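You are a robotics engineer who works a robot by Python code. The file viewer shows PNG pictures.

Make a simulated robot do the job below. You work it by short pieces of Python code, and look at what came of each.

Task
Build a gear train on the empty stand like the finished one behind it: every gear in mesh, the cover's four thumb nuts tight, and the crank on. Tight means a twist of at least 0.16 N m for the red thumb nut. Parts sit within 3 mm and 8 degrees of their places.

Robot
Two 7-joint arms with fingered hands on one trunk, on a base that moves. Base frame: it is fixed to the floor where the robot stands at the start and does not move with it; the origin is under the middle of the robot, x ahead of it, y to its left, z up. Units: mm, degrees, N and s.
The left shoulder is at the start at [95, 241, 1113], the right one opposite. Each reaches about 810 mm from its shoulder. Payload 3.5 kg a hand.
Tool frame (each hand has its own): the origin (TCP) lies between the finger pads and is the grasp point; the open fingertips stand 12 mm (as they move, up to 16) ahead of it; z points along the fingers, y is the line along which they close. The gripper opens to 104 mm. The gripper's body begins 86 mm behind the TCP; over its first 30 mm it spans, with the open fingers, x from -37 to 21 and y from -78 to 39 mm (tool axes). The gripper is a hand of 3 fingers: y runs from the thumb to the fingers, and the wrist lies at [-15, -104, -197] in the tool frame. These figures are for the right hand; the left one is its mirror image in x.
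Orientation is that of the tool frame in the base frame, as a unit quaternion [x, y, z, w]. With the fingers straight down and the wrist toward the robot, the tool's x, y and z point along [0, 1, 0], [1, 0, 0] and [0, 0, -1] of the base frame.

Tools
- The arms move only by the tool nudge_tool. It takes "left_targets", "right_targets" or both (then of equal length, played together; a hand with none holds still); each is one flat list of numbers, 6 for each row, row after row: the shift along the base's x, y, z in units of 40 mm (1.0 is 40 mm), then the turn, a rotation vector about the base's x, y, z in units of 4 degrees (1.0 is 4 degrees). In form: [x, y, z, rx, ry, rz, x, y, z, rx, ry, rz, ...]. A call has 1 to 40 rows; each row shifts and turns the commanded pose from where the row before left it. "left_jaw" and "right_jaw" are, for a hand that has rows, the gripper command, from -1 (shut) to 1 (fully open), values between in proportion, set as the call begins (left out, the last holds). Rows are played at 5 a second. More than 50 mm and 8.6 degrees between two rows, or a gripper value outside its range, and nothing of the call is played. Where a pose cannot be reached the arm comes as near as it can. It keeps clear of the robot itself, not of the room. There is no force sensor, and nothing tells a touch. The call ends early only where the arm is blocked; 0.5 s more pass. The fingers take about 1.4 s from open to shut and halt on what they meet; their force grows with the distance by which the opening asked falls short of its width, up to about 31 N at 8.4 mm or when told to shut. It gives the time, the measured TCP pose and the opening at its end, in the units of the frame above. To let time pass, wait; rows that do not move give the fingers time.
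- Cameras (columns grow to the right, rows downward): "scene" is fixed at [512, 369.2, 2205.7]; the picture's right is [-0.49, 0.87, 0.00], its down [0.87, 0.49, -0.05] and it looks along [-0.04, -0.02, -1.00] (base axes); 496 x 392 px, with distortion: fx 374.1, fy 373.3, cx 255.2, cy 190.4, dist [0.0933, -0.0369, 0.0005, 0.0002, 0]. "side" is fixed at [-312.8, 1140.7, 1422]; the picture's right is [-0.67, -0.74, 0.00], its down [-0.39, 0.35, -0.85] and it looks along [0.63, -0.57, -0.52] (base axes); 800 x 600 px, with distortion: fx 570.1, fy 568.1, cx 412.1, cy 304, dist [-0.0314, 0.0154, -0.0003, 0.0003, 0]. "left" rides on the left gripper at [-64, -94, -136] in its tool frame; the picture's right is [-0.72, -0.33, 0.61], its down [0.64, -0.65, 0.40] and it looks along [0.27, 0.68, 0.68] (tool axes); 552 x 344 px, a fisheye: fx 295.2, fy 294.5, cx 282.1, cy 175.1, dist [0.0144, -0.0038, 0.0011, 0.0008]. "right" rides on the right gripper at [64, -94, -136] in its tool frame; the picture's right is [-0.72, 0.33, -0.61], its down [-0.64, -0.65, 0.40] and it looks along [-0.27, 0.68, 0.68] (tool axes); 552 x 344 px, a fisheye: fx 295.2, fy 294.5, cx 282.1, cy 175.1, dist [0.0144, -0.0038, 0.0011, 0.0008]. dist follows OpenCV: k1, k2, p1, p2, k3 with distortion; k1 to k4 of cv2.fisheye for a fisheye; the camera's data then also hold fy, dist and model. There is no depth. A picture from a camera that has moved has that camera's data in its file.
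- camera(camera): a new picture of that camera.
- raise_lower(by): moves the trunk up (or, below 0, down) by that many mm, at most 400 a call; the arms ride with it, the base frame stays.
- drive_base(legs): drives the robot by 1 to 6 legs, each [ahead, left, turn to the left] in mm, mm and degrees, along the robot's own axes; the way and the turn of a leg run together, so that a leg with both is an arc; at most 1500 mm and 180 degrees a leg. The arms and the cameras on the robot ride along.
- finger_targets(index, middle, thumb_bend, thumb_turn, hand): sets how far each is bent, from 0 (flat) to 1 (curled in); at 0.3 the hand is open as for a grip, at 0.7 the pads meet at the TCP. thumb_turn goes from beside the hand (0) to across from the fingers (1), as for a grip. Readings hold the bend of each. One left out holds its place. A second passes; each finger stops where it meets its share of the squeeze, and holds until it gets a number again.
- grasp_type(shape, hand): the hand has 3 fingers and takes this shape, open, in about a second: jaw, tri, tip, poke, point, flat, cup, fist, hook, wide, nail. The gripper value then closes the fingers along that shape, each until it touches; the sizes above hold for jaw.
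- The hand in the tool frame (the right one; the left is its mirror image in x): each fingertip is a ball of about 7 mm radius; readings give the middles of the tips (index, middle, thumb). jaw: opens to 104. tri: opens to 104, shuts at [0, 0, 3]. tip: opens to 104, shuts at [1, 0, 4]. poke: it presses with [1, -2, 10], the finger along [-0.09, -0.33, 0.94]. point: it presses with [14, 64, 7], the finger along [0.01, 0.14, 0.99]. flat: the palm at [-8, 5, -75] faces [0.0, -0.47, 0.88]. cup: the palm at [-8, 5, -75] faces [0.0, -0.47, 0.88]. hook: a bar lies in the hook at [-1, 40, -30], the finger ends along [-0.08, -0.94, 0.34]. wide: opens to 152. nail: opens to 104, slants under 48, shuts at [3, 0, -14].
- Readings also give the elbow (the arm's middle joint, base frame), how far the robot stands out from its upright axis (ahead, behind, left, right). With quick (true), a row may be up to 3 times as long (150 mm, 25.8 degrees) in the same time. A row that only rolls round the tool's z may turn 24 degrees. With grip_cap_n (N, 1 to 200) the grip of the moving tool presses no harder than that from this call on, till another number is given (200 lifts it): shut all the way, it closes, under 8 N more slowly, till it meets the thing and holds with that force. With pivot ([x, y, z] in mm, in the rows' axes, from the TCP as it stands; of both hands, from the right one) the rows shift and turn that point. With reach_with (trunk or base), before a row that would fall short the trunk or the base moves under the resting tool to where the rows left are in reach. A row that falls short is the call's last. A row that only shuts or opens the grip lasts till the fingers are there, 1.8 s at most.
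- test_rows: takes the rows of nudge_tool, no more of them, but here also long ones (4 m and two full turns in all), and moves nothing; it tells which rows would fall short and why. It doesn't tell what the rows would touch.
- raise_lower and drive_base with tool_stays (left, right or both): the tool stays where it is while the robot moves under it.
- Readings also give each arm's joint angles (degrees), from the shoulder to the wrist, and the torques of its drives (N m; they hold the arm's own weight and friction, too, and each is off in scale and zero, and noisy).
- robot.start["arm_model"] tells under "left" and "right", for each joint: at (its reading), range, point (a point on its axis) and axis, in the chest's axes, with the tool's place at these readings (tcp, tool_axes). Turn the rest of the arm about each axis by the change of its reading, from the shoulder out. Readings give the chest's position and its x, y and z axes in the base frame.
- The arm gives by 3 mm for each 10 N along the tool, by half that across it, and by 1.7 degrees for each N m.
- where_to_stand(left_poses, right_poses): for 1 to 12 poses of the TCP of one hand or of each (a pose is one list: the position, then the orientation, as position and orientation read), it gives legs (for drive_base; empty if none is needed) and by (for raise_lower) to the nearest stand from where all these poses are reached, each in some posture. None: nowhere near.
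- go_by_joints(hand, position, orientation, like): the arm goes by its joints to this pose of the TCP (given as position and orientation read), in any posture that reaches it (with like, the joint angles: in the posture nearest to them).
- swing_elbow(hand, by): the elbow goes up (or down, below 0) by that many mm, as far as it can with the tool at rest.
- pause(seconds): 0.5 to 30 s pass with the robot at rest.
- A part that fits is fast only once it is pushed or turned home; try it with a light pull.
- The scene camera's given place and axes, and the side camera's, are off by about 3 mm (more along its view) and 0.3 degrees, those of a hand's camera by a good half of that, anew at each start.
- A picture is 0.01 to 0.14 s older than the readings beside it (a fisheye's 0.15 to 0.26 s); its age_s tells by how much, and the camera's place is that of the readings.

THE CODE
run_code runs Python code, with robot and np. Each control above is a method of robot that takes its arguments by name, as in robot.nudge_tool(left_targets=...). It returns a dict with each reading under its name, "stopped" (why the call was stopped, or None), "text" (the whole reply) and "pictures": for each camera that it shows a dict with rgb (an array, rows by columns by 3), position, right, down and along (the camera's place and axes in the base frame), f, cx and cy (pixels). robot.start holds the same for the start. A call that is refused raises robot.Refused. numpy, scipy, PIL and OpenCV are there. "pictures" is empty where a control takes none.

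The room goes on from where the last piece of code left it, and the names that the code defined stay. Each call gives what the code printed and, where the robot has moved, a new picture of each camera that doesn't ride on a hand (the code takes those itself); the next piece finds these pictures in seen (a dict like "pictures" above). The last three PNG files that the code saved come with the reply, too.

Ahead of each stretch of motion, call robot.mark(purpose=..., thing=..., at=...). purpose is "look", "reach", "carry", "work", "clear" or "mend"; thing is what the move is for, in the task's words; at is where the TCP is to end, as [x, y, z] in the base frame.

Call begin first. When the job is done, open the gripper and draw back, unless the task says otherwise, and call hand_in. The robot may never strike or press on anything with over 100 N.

Request:
begin()

```text
The code runs in /workdir/runs/start0.
time: 0.0
left_position: [350.4, 473.5, 980.4]
left_orientation: [0.707, 0.707, 0.0, 0.0]
left_grip_width: 103.8
left_shape: jaw
left_bend: [0.3, 0.3, 0.3, 0.97]
left_fingertips: [[-5.1, 58.0, 2.6], [11.9, 59.4, 4.1], [0.2, -58.6, 1.5]]
left_joint angles: [-18.7, 59.1, 68.1, 130.0, 79.8, -95.3, 10.8]
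left_joint torques: [1.45, 6.86, 3.89, 0.8, -0.2, 0.51, 0.1]
left_elbow: [34.0, 514.1, 994.1]
right_position: [435.8, -336.2, 1097.9]
right_orientation: [0.707, 0.707, 0.001, -0.001]
right_grip_width: 103.7
right_shape: jaw
right_bend: [0.3, 0.3, 0.3, 0.97]
right_fingertips: [[5.9, 58.3, 2.6], [-11.0, 58.5, 4.3], [0.3, -58.4, 2.9]]
right_joint angles: [113.5, 78.0, -61.3, 125.3, -92.1, 95.9, -134.1]
right_joint torques: [6.63, -1.63, 4.54, -1.48, -0.4, -0.42, 0.0]
right_elbow: [176.1, -530.4, 1143.0]
trunk travel left (down, up): [-211.0, 543.0]
robot x, y, heading: [0.0, 0.1, 0.2]
stands out: [512.0, 240.0, 576.0, 599.0]
chest position: [75.7, 1.2, 1117.3]
chest axes: [[0.9779, 0.0, -0.2093], [0.0, 1.0, 0.0], [0.2093, 0.0, 0.9779]]
at 0 s; pictures: scene, side
```

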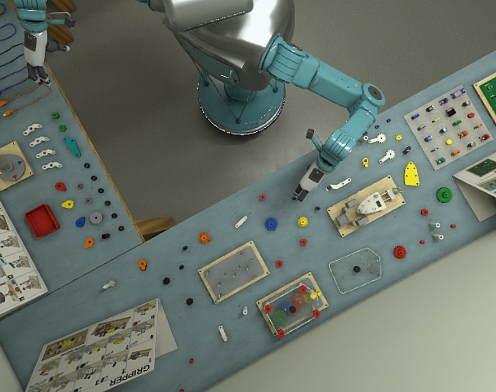

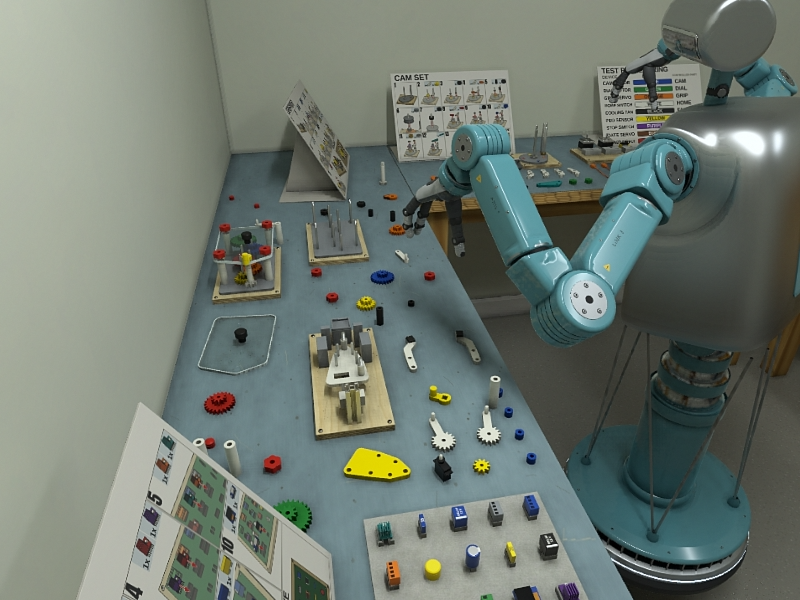

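```python
import numpy as np, cv2, json
from PIL import Image
print(robot.start.keys())
print(robot.start['text'] if 'text' in robot.start else '')
print(json.dumps(robot.start['arm_model'], default=lambda o: o.tolist() if hasattr(o,'tolist') else str(o)))
P={}
for c in ['scene','side','left','right']:
    r=robot.camera(camera=c)
    P[c]=r['pictures'][c]
    print(c,{k:(v if k!='rgb' else v.shape) for k,v in P[c].items()})
def up(img,box,s,name):
    x0,y0,x1,y1=box
    im=cv2.resize(img[y0:y1,x0:x1],None,fx=s,fy=s,interpolation=cv2.INTER_CUBIC)
    Image.fromarray(im).save(name)
up(P['scene']['rgb'],(150,110,496,392),4,'a.png')
up(P['left']['rgb'],(0,0,552,344),2.5,'b.png')
up(P['right']['rgb'],(0,0,552,344),2.5,'c.png')
```

```text
dict_keys(['stopped', 'text', 'time', 'left_position', 'left_orientation', 'left_grip_width', 'left_shape', 'left_bend', 'left_fingertips', 'left_joint angles', 'left_joint torques', 'left_elbow', 'right_position', 'right_orientation', 'right_grip_width', 'right_shape', 'right_bend', 'right_fingertips', 'right_joint angles', 'right_joint torques', 'right_elbow', 'trunk travel left (down, up)', 'robot x, y, heading', 'stands out', 'chest position', 'chest axes', 'pictures', 'arm_model'])
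time: 0.0
left_position: [350.4, 473.5, 980.4]
left_orientation: [0.707, 0.707, 0.0, 0.0]
left_grip_width: 103.8
left_shape: jaw
left_bend: [0.3, 0.3, 0.3, 0.97]
left_fingertips: [[-5.1, 58.0, 2.6], [11.9, 59.4, 4.1], [0.2, -58.6, 1.5]]
left_joint angles: [-18.7, 59.1, 68.1, 130.0, 79.8, -95.3, 10.8]
left_joint torques: [1.45, 6.86, 3.89, 0.8, -0.2, 0.51, 0.1]
left_elbow: [34.0, 514.1, 994.1]
right_position: [435.8, -336.2, 1097.9]
right_orientation: [0.707, 0.707, 0.001, -0.001]
right_grip_width: 103.7
right_shape: jaw
right_bend: [0.3, 0.3, 0.3, 0.97]
right_fingertips: [[5.9, 58.3, 2.6], [-11.0, 58.5, 4.3], [0.3, -58.4, 2.9]]
right_joint angles: [113.5, 78.0, -61.3, 125.3, -92.1, 95.9, -134.1]
right_joint torques: [6.63, -1.63, 4.54, -1.48, -0.4, -0.42, 0.0]
right_elbow: [176.1, -530.4, 1143.0]
trunk travel left (down, up): [-211.0, 543.0]
robot x, y, heading: [0.0, 0.1, 0.2]
stands out: [512.0, 240.0, 576.0, 599.0]
chest position: [75.7, 1.2, 1117.3]
chest axes: [[0.9779, 0.0, -0.2093], [0.0, 1.0, 0.0], [0.2093, 0.0, 0.9779]]
{"left": {"at": [-18.67, 59.13, 68.15, 130.02, 79.8, -95.29, 10.85], "range": [[-66.0, 170.0], [-23.0, 147.0], [-147.0, 147.0], [2.0, 144.0], [-164.0, 164.0], [-115.0, 115.0], [-172.0, 172.0]], "point": [[20.0, 173.5, 0.0], [20.0, 240.5, 0.0], [5.1, 318.2, -44.0], [-12.1, 513.1, -128.3], [46.4, 524.1, -56.1], [154.5, 488.6, 95.3], [196.1, 488.6, 59.2]], "axis": [[0.0, -1.0, 0.0], [0.9474, 0.0, -0.3201], [0.1642, -0.8584, 0.4861], [0.7771, -0.191, -0.5998], [-0.5709, 0.1874, -0.7993], [-0.1233, -0.9821, -0.1422], [-0.7556, 0.0001, 0.6551]], "slides": [false, false, false, false, false, false, false], "tcp": [297.9, 473.5, -75.8], "tool_axes": [[0.0, 1.0, 0.0], [0.9779, 0.0, 0.2092], [0.2092, 0.0, -0.9779]]}, "right": {"at": [113.51, 77.97, -61.33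, 125.25, -92.14, 95.88, -134.08], "range": [[-66.0, 170.0], [-23.0, 147.0], [-147.0, 147.0], [2.0, 144.0], [-164.0, 164.0], [-115.0, 115.0], [-172.0, 172.0]], "point": [[20.0, -173.5, 0.0], [20.0, -240.5, 0.0], [37.3, -329.0, 7.5], [94.7, -530.3, 47.5], [142.6, -486.6, 115.1], [213.8, -351.5, 226.9], [255.4, -351.4, 190.9]], "axis": [[0.0, -1.0, 0.0], [0.3988, 0.0, -0.917], [0.1911, -0.9781, 0.0831], [-0.7802, -0.1, 0.6174], [0.3761, 0.7138, 0.5908], [-0.4704, 0.6964, -0.542], [0.7556, 0.0005, -0.6551]], "slides": [false, false, false, false, false, false, false], "tcp": [357.2, -336.2, 55.9], "tool_axes": [[0.0004, 1.0, 0.0012], [0.9779, -0.0006, 0.2092], [0.2092, 0.0011, -0.9779]]}}
scene {'position': array([ 512. ,  369.2, 2205.7]), 'right': array([-0.4912,  0.871 ,  0.    ]), 'down': array([ 0.87  ,  0.4907, -0.0477]), 'along': array([-0.0415, -0.0234, -0.9989]), 'f': 374.1, 'cx': 255.2, 'cy': 190.4, 'fy': 373.3, 'dist': array([ 0.0933, -0.0369,  0.0005,  0.0002,  0.    ]), 'model': 'radial', 'age_s': 0.031, 'rgb': (392, 496, 3)}
side {'position': array([-312.8, 1140.7, 1422. ]), 'right': array([-0.6735, -0.7392,  0.    ]), 'down': array([-0.3872,  0.3528, -0.8518]), 'along': array([ 0.6297, -0.5737, -0.5238]), 'f': 570.1, 'cx': 412.1, 'cy': 304.0, 'fy': 568.1, 'dist': array([-0.0314,  0.0154, -0.0003,  0.0003,  0.    ]), 'model': 'radial', 'age_s': 0.03, 'rgb': (600, 800, 3)}
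left {'position': array([ 256.5,  408.6, 1116.4]), 'right': array([-0.3241, -0.7191, -0.6148]), 'down': array([-0.6529,  0.6403, -0.4045]), 'along': array([ 0.6845,  0.2703, -0.677 ]), 'f': 295.2, 'cx': 282.1, 'cy': 175.1, 'fy': 294.5, 'dist': array([ 0.0144, -0.0038,  0.0011,  0.0008]), 'model': 'fisheye', 'age_s': 0.192, 'rgb': (344, 552, 3)}
right {'position': array([ 342.1, -272.5, 1232.2]), 'right': array([ 0.3252, -0.7198,  0.6133]), 'down': array([-0.652 , -0.6404, -0.4059]), 'along': array([ 0.6849, -0.2679, -0.6775]), 'f': 295.2, 'cx': 282.1, 'cy': 175.1, 'fy': 294.5, 'dist': array([ 0.0144, -0.0038,  0.0011,  0.0008]), 'model': 'fisheye', 'age_s': 0.193, 'rgb': (344, 552, 3)}
at 0 s; pictures: a.png, b.png, c.png
```

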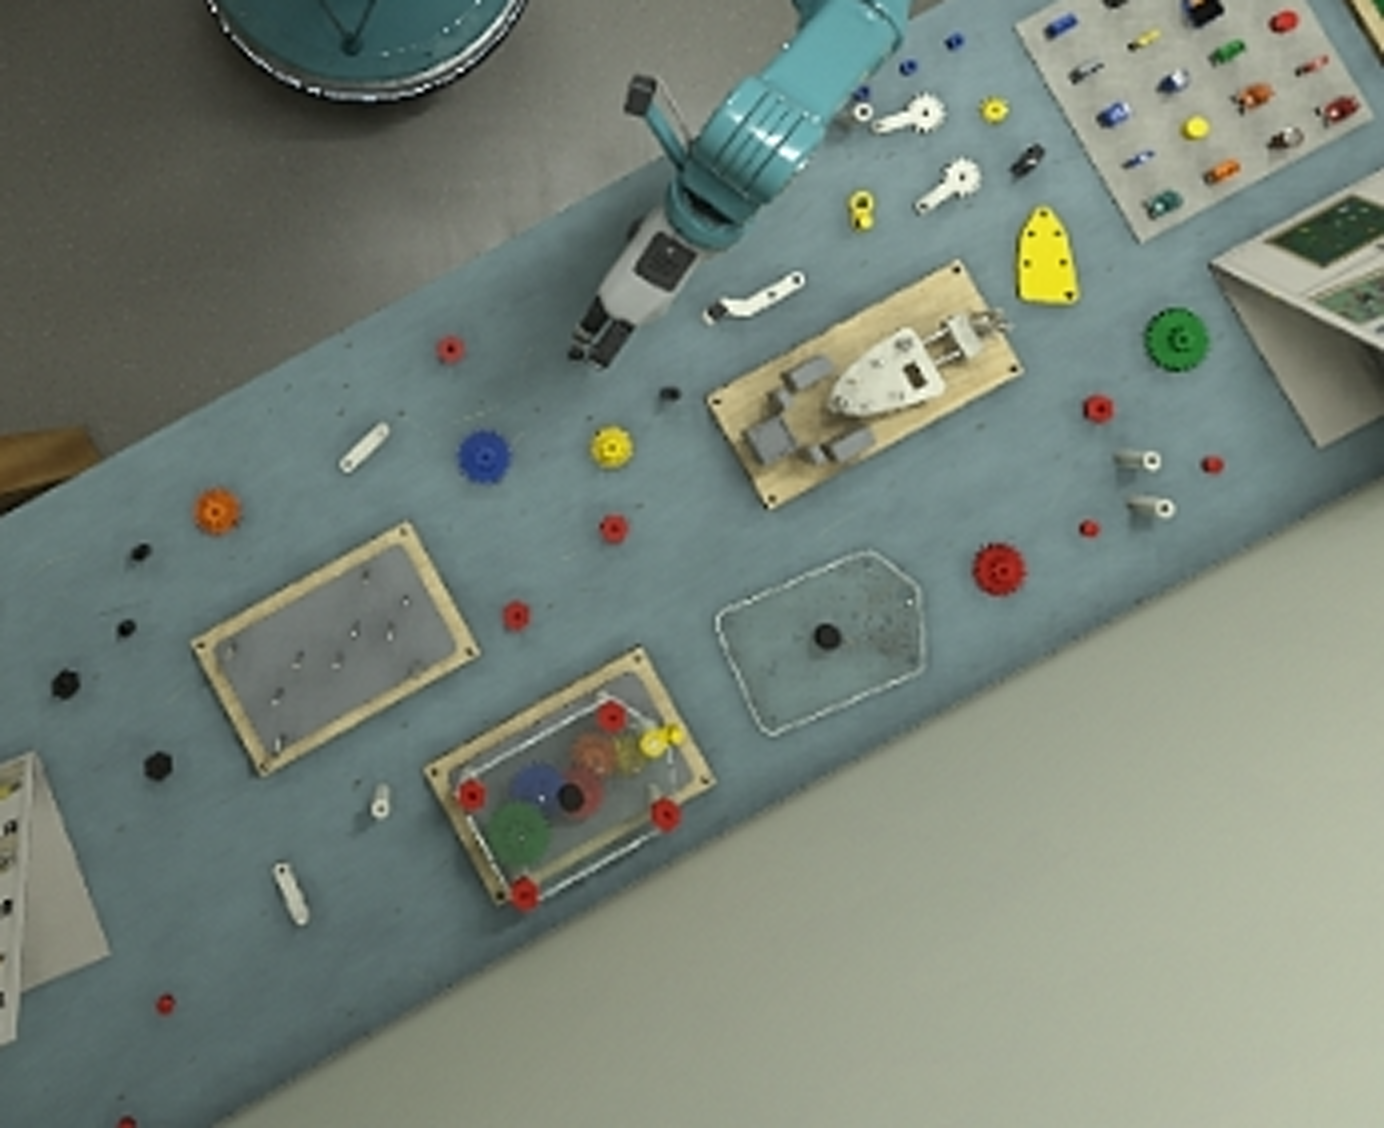

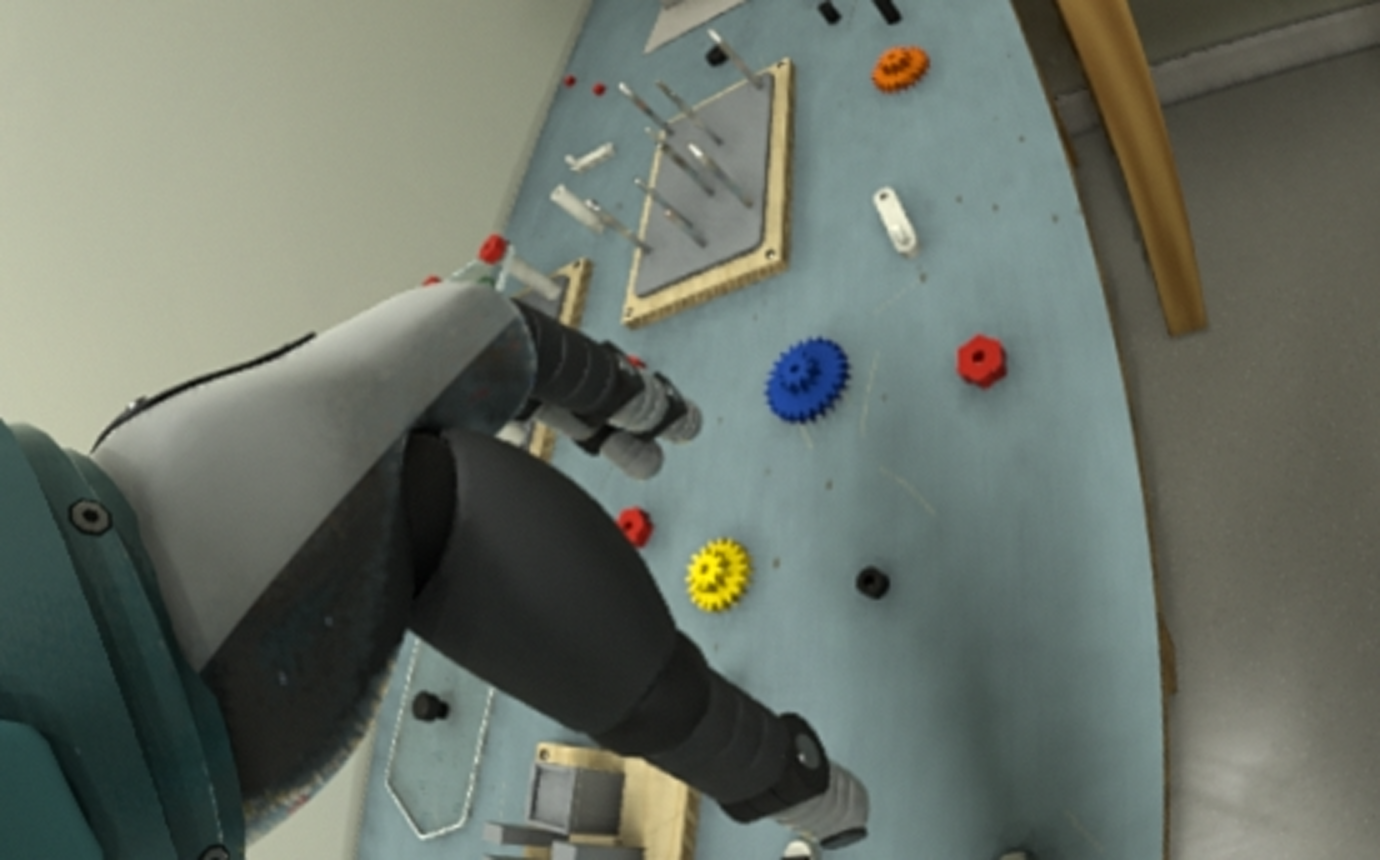

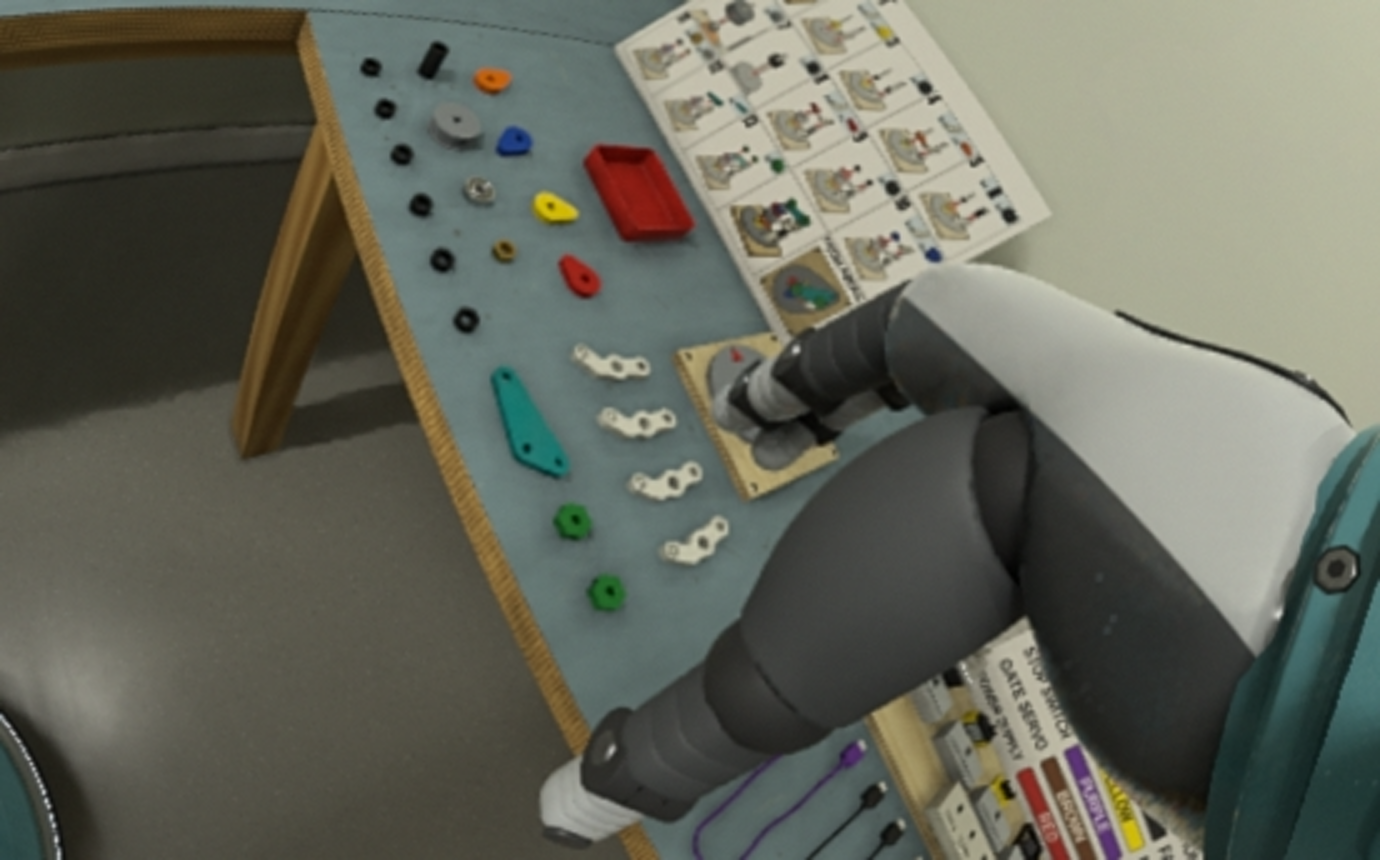

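```python
def avg(c,n=8):
    ims=[]
    for i in range(n):
        p=robot.camera(camera=c)['pictures'][c]
        ims.append(p['rgb'].astype(float))
    print(c,np.std(np.array(ims),axis=0).mean())
    p=dict(p); p['rgb']=np.clip(np.mean(ims,0),0,255).astype(np.uint8)
    return p
for c in ['scene','side','left']:
    P[c]=avg(c,6)
up(P['side']['rgb'],(195,150,445,340),6,'a.png')
up(P['side']['rgb'],(180,290,560,550),4,'b.png')
up(P['scene']['rgb'],(190,230,340,350),9,'c.png')
print(robot.camera(camera='side').keys())
```

```text
scene 0.6625147236032991
side 0.6621269393486682
left 3.5705528898053798
dict_keys(['stopped', 'text', 'taken', 'pictures'])
at 0 s; pictures: a.png, b.png, c.png
```

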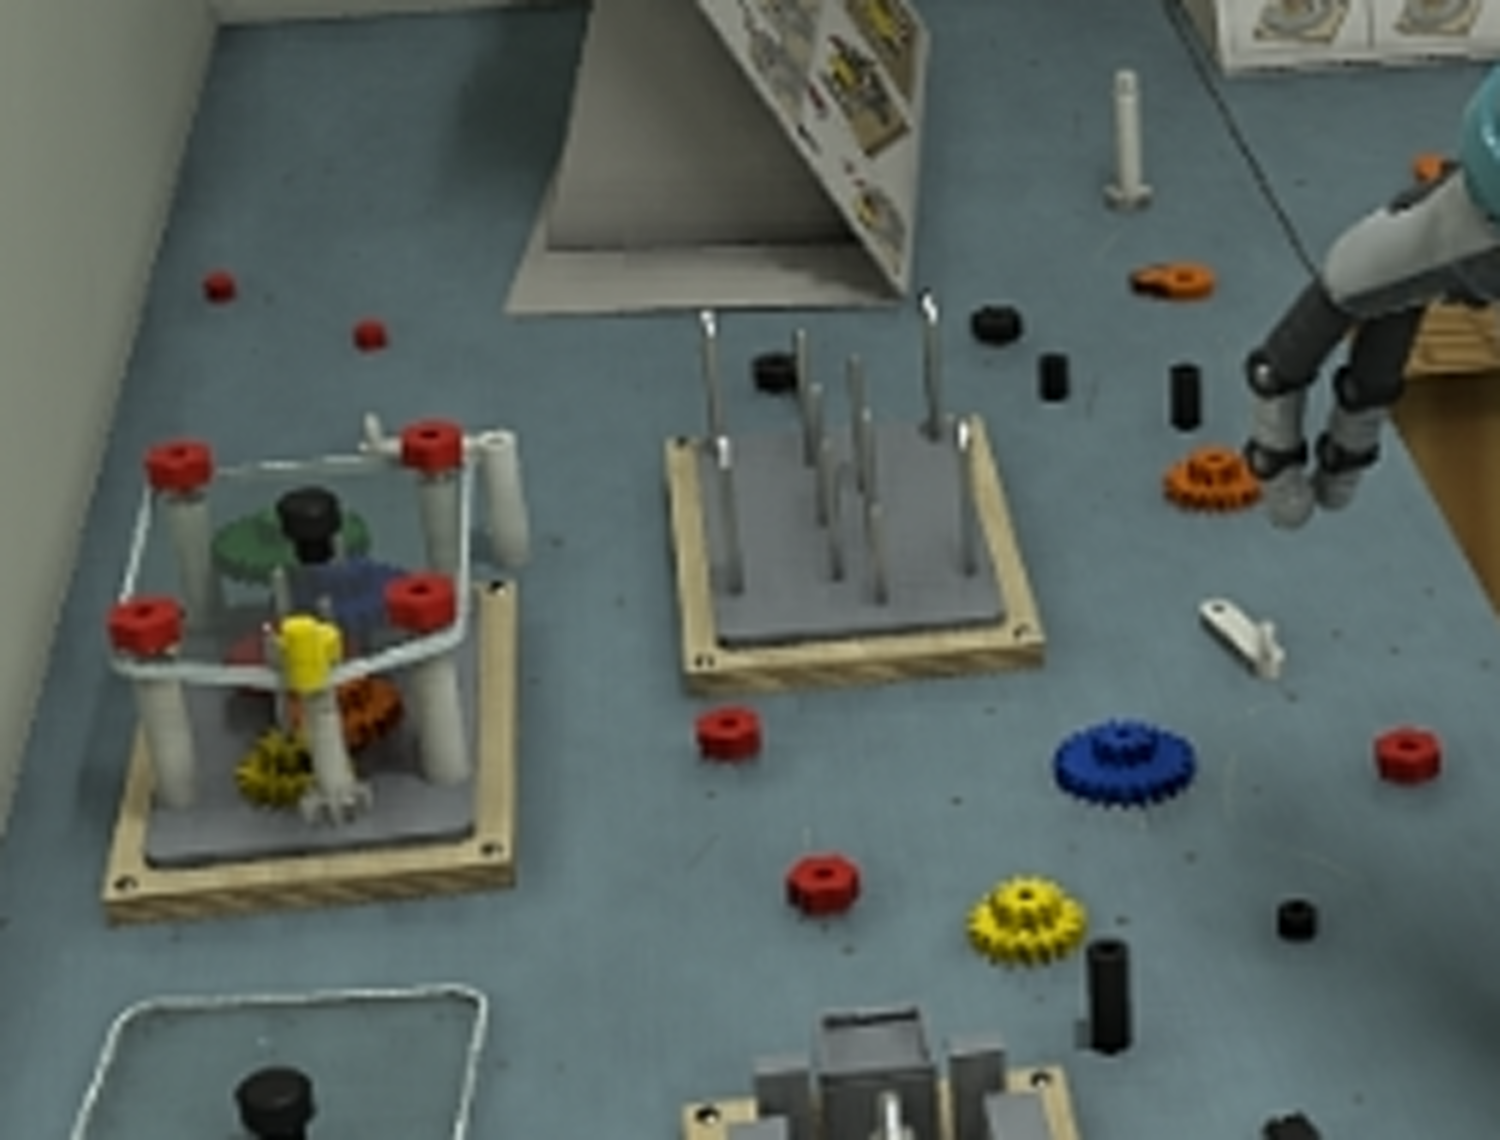

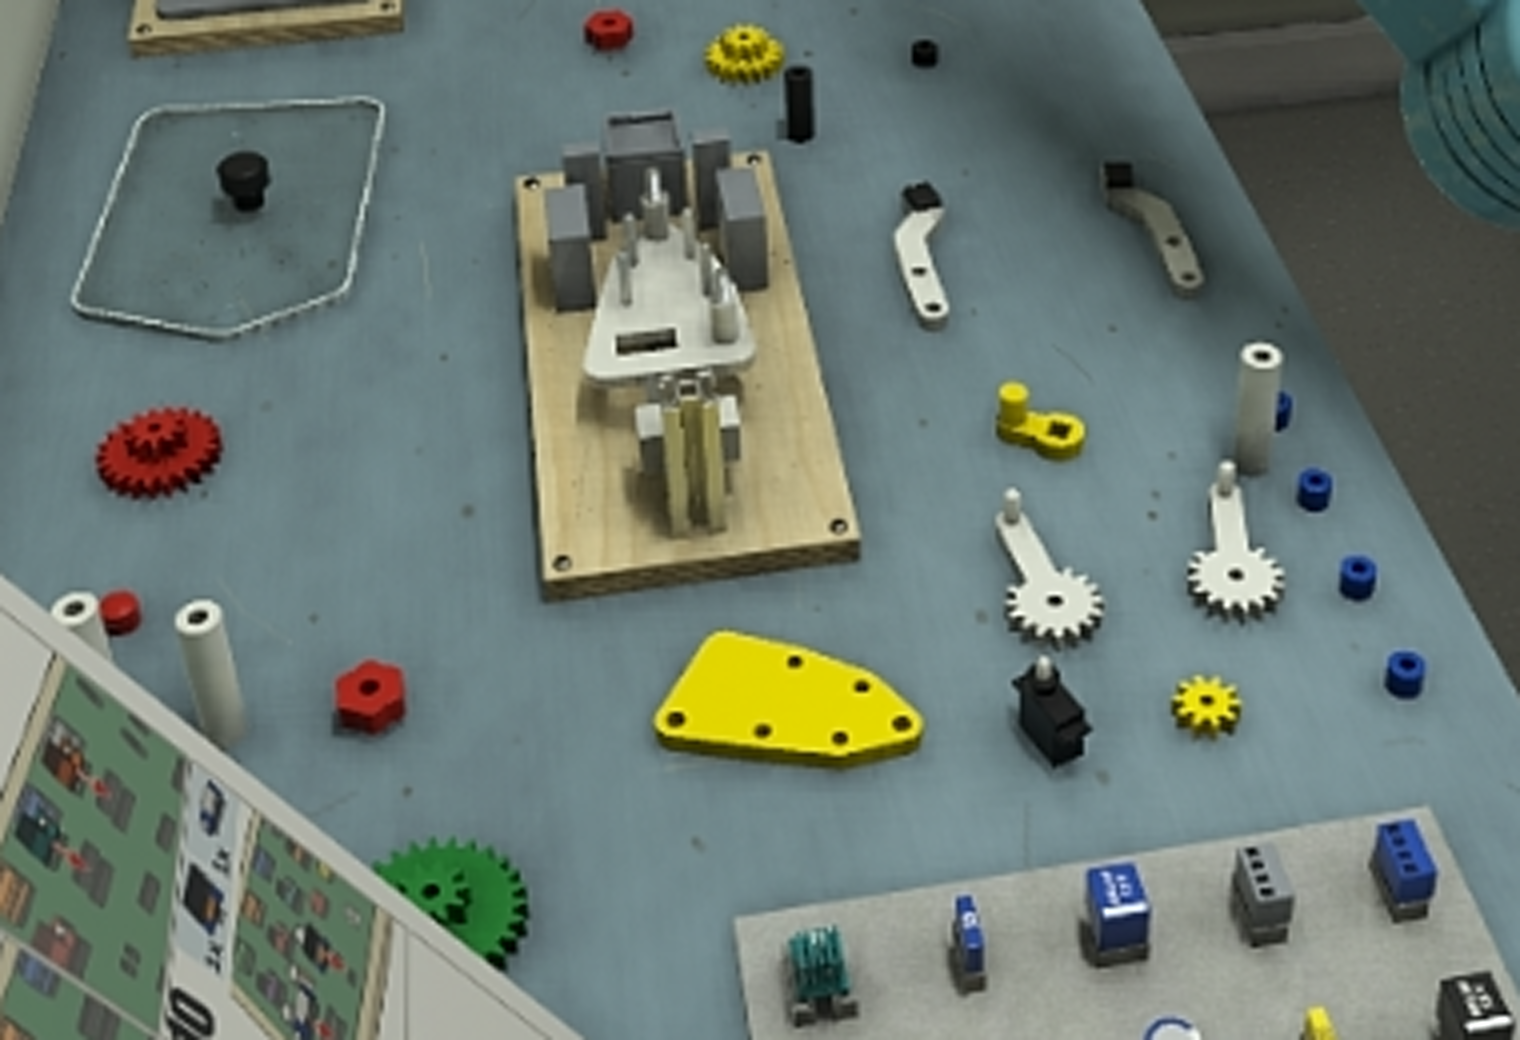

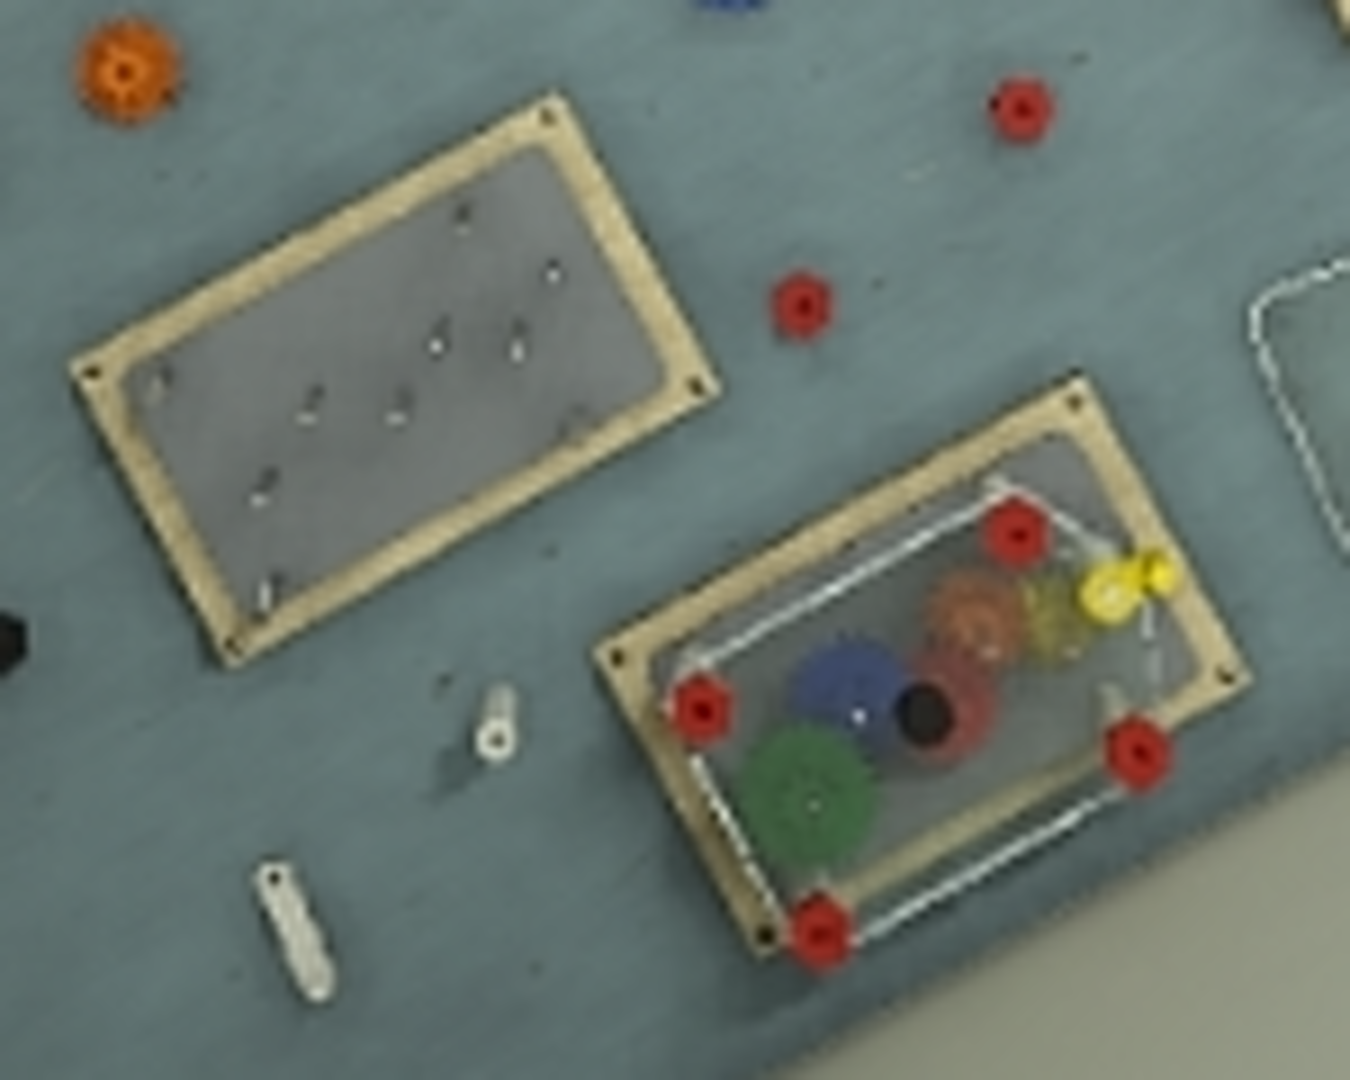

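```python
from scipy.spatial.transform import Rotation as Rot
from scipy.optimize import least_squares
def camR(p):
    R=np.array([p['right'],p['down'],p['along']],float)
    u,s,vt=np.linalg.svd(R); return u@vt
def proj(p,X):
    X=np.atleast_2d(np.array(X,float))
    c=(X-p['position'])@camR(p).T
    d=p['dist']
    if p['model']=='fisheye':
        r=np.hypot(c[:,0],c[:,1]); th=np.arctan2(r,c[:,2])
        td=th*(1+d[0]*th**2+d[1]*th**4+d[2]*th**6+d[3]*th**8)
        x=c[:,0]/np.maximum(r,1e-9)*td; y=c[:,1]/np.maximum(r,1e-9)*td
    else:
        a=c[:,0]/c[:,2]; b=c[:,1]/c[:,2]; r2=a*a+b*b
        k=1+d[0]*r2+d[1]*r2**2+d[4]*r2**3
        x=a*k+2*d[2]*a*b+d[3]*(r2+2*a*a); y=b*k+d[2]*(r2+2*b*b)+2*d[3]*a*b
    return np.c_[p['f']*x+p['cx'],p['fy']*y+p['cy']]
def ray(p,uv):
    K=np.array([[p['f'],0,p['cx']],[0,p['fy'],p['cy']],[0,0,1.]])
    pt=np.array(uv,float).reshape(-1,1,2)
    if p['model']=='fisheye':
        x=(pt[:,0,0]-p['cx'])/p['f']; y=(pt[:,0,1]-p['cy'])/p['fy']
        td=np.hypot(x,y); th=td.copy(); d=p['dist']
        for i in range(10):
            th=td/(1+d[0]*th**2+d[1]*th**4+d[2]*th**6+d[3]*th**8)
        v=np.c_[x/np.maximum(td,1e-9)*np.sin(th),y/np.maximum(td,1e-9)*np.sin(th),np.cos(th)]
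    else:
        n=cv2.undistortPoints(pt,K,np.array(p['dist'],float)).reshape(-1,2)
        v=np.c_[n,np.ones(len(n))]
    v=v@camR(p); v/=np.linalg.norm(v,axis=1)[:,None]
    return v[0] if np.ndim(uv)==1 else v
def onz(p,uv,z):
    v=ray(p,uv); return p['position']+v*((z-p['position'][2])/v[...,2])[...,None]
def tri(obs):
    A=np.zeros((3,3));b=np.zeros(3)
    for p,uv in obs:
        v=ray(p,uv); M=np.eye(3)-np.outer(v,v); A+=M;b+=M@p['position']
    X=np.linalg.solve(A,b)
    r=least_squares(lambda X:np.concatenate([proj(p,X)[0]-uv for p,uv in obs]),X)
    return r.x,np.round(r.fun,1)
def un(xy,o,s): return np.array([(xy[0]+0.5)/s-0.5+o[0],(xy[1]+0.5)/s-0.5+o[1]])
np.set_printoptions(precision=1,suppress=True,linewidth=160)
sc=lambda x,y:(P['scene'],un((x,y),(150,110),4))
sc9=lambda x,y:(P['scene'],un((x,y),(190,230),9))
sa=lambda x,y:(P['side'],un((x,y),(195,150),6))
sb=lambda x,y:(P['side'],un((x,y),(180,290),4))
lf=lambda x,y:(P['left'],un((x,y),(0,0),2.5))
items={
'nutA':[sc(450,349),sa(1408,745),lf(979,356)],
'nutB':[sc9(1022,110),sa(824,873),lf(628,523)],
'nutC':[sc9(802,305),sa(729,722)],
'nutD':[sc(1099,409),sb(369,686)],
'yellow':[sc(612,448),sa(1026,893),lf(706,569)],
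'blue':[sc(484,457),sa(1124,733),lf(796,370)],
'orange':[sc9(125,71),sa(1215,458),lf(895,62)],
'red':[sc(1001,571),sb(155,428)],
'green':[sc(1183,340),sb(431,891)],
'spTall':[sc(674,394),sa(1108,946)],
'spShort':[sa(1297,908),lf(870,578)],
'sp2':[sc(139,553),sa(1185,368)],
'sp3':[sc(124,630),sa(1053,357)],
'slvA':[sc9(496,739),sa(497,438)],
'slvB':[sc(863,111),sb(1262,356)],
'slvC':[sc(1152,460),sb(198,616)],
'slvD':[sc(1166,508),sb(75,608)],
'knob':[sc(827,637),sb(243,166)],
'mknob':[sc9(925,715),sa(308,503)],
'crank':[sc(861,202),sb(1060,429)],
'crankh':[sc(863,224),sb(1013,388)],
'scr1':[sc9(546,117),sa(1021,632),lf(770,254)],
'scr2':[sc9(696,386),sa(705,660),lf(629,315)],
'scr3':[sc9(231,646),sa(682,441)],
'scr4':[sc9(92,372),lf(783,65)],
'mscr1':[sc9(1075,401),sa(491,849)],
'mscr2':[sc9(1226,677),sa(126,883)],
'mscr4':[sc9(617,657),sa(496,587),lf(577,265)],
'mnut1':[sc9(1018,535),sa(421,589)],
'mnut2':[sc9(1139,751),sa(146,611)],
'mnut3':[sc9(821,934),sa(180,453)],
'mnut4':[sc9(702,710),sa(432,434)],
}
for k,o in items.items():
    X,e=tri(o); print(k,X,e)
up(P['scene']['rgb'],(60,250,200,330),9,'a.png')
up(P['left']['rgb'],(190,0,340,150),9,'b.png')
up(P['side']['rgb'],(205,205,295,310),12,'c.png')
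```

```text
nutA [465.7 380.  830.3] [ 1.8  1.8  0.4  0.   0.5 -0.4]
nutB [533.7 589.2 831.8] [ 1.8  1.4  0.3 -0.7  0.8 -0. ]
nutC [649.  547.7 827.6] [0.8 1.7 1.2 0.1]
nutD [224.8 911.2 827.7] [0.5 1.1 0.5 0. ]
yellow [469.4 552.  835.7] [ 2.1  1.1  0.6  0.   0.3 -0.5]
blue [534.7 455.6 835. ] [ 2.1  1.4  0.5  0.1  0.5 -0.6]
orange [700.6 267.2 831.3] [ 1.9  2.2  0.5  0.7  0.7 -1.2]
red [396.9 904.8 829.9] [0.7 1.4 0.7 0.1]
green [133.9 942.8 832.2] [0.4 0.8 0.3 0. ]
spTall [403.5 570.1 852.8] [0.5 1.3 0.7 0. ]
spShort [412.6 483.1 827. ] [ 0.1  0.1 -0.1 -0. ]
sp2 [766.8 223.  841.8] [0.7 2.1 1.6 0. ]
sp3 [833.9 244.6 832.7] [0.7 1.9 1.5 0.1]
slvA [847.7 519.9 869. ] [0.9 1.7 1.4 0.2]
slvB [102.7 590.1 871.5] [ 0.3  1.4  0.6 -0. ]
slvC [250.7 954.1 870.7] [0.6 1.1 0.5 0.1]
slvD [281.3 983.  871. ] [0.5 0.9 0.4 0.1]
knob [525.8 795.9 839.8] [0.8 1.4 0.8 0.1]
mknob [749.5 650.5 913.6] [0.9 1.7 1.2 0.2]
crank [162.4 636.9 824.2] [ 0.4  1.3  0.6 -0. ]
crankh [181.7 644.8 837.7] [ 0.3  1.   0.4 -0. ]
scr1 [631.8 426.2 830.1] [ 2.5  1.9  0.5  0.   0.8 -0.7]
scr2 [692.5 530.9 831.1] [ 2.7  1.1  0.3  0.1  0.9 -1. ]
scr3 [879.2 414.5 826.6] [0.9 1.9 1.5 0.1]
scr4 [809.3 314.  830.4] [ 1.8  1.5  1.  -0.8]
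mscr1 [627.5 661.4 827.3] [0.8 1.5 1.  0.1]
mscr2 [692.2 765.4 826.8] [0.8 1.4 0.9 0.2]
mscr4 [802.9 554.6 831.2] [ 2.3  1.5  0.6 -0.4  1.1 -0.4]
mnut1 [674.9 649.6 906.1] [0.7 1.4 1.  0.1]
mnut2 [722.2 727.8 906.4] [0.9 1.6 1.1 0.2]
mnut3 [839.5 656.4 905.6] [0.9 1.5 1.2 0.2]
mnut4 [790.7 577.7 905.9] [0.8 1.5 1.2 0.2]
at 0 s; pictures: a.png, b.png, c.png
```

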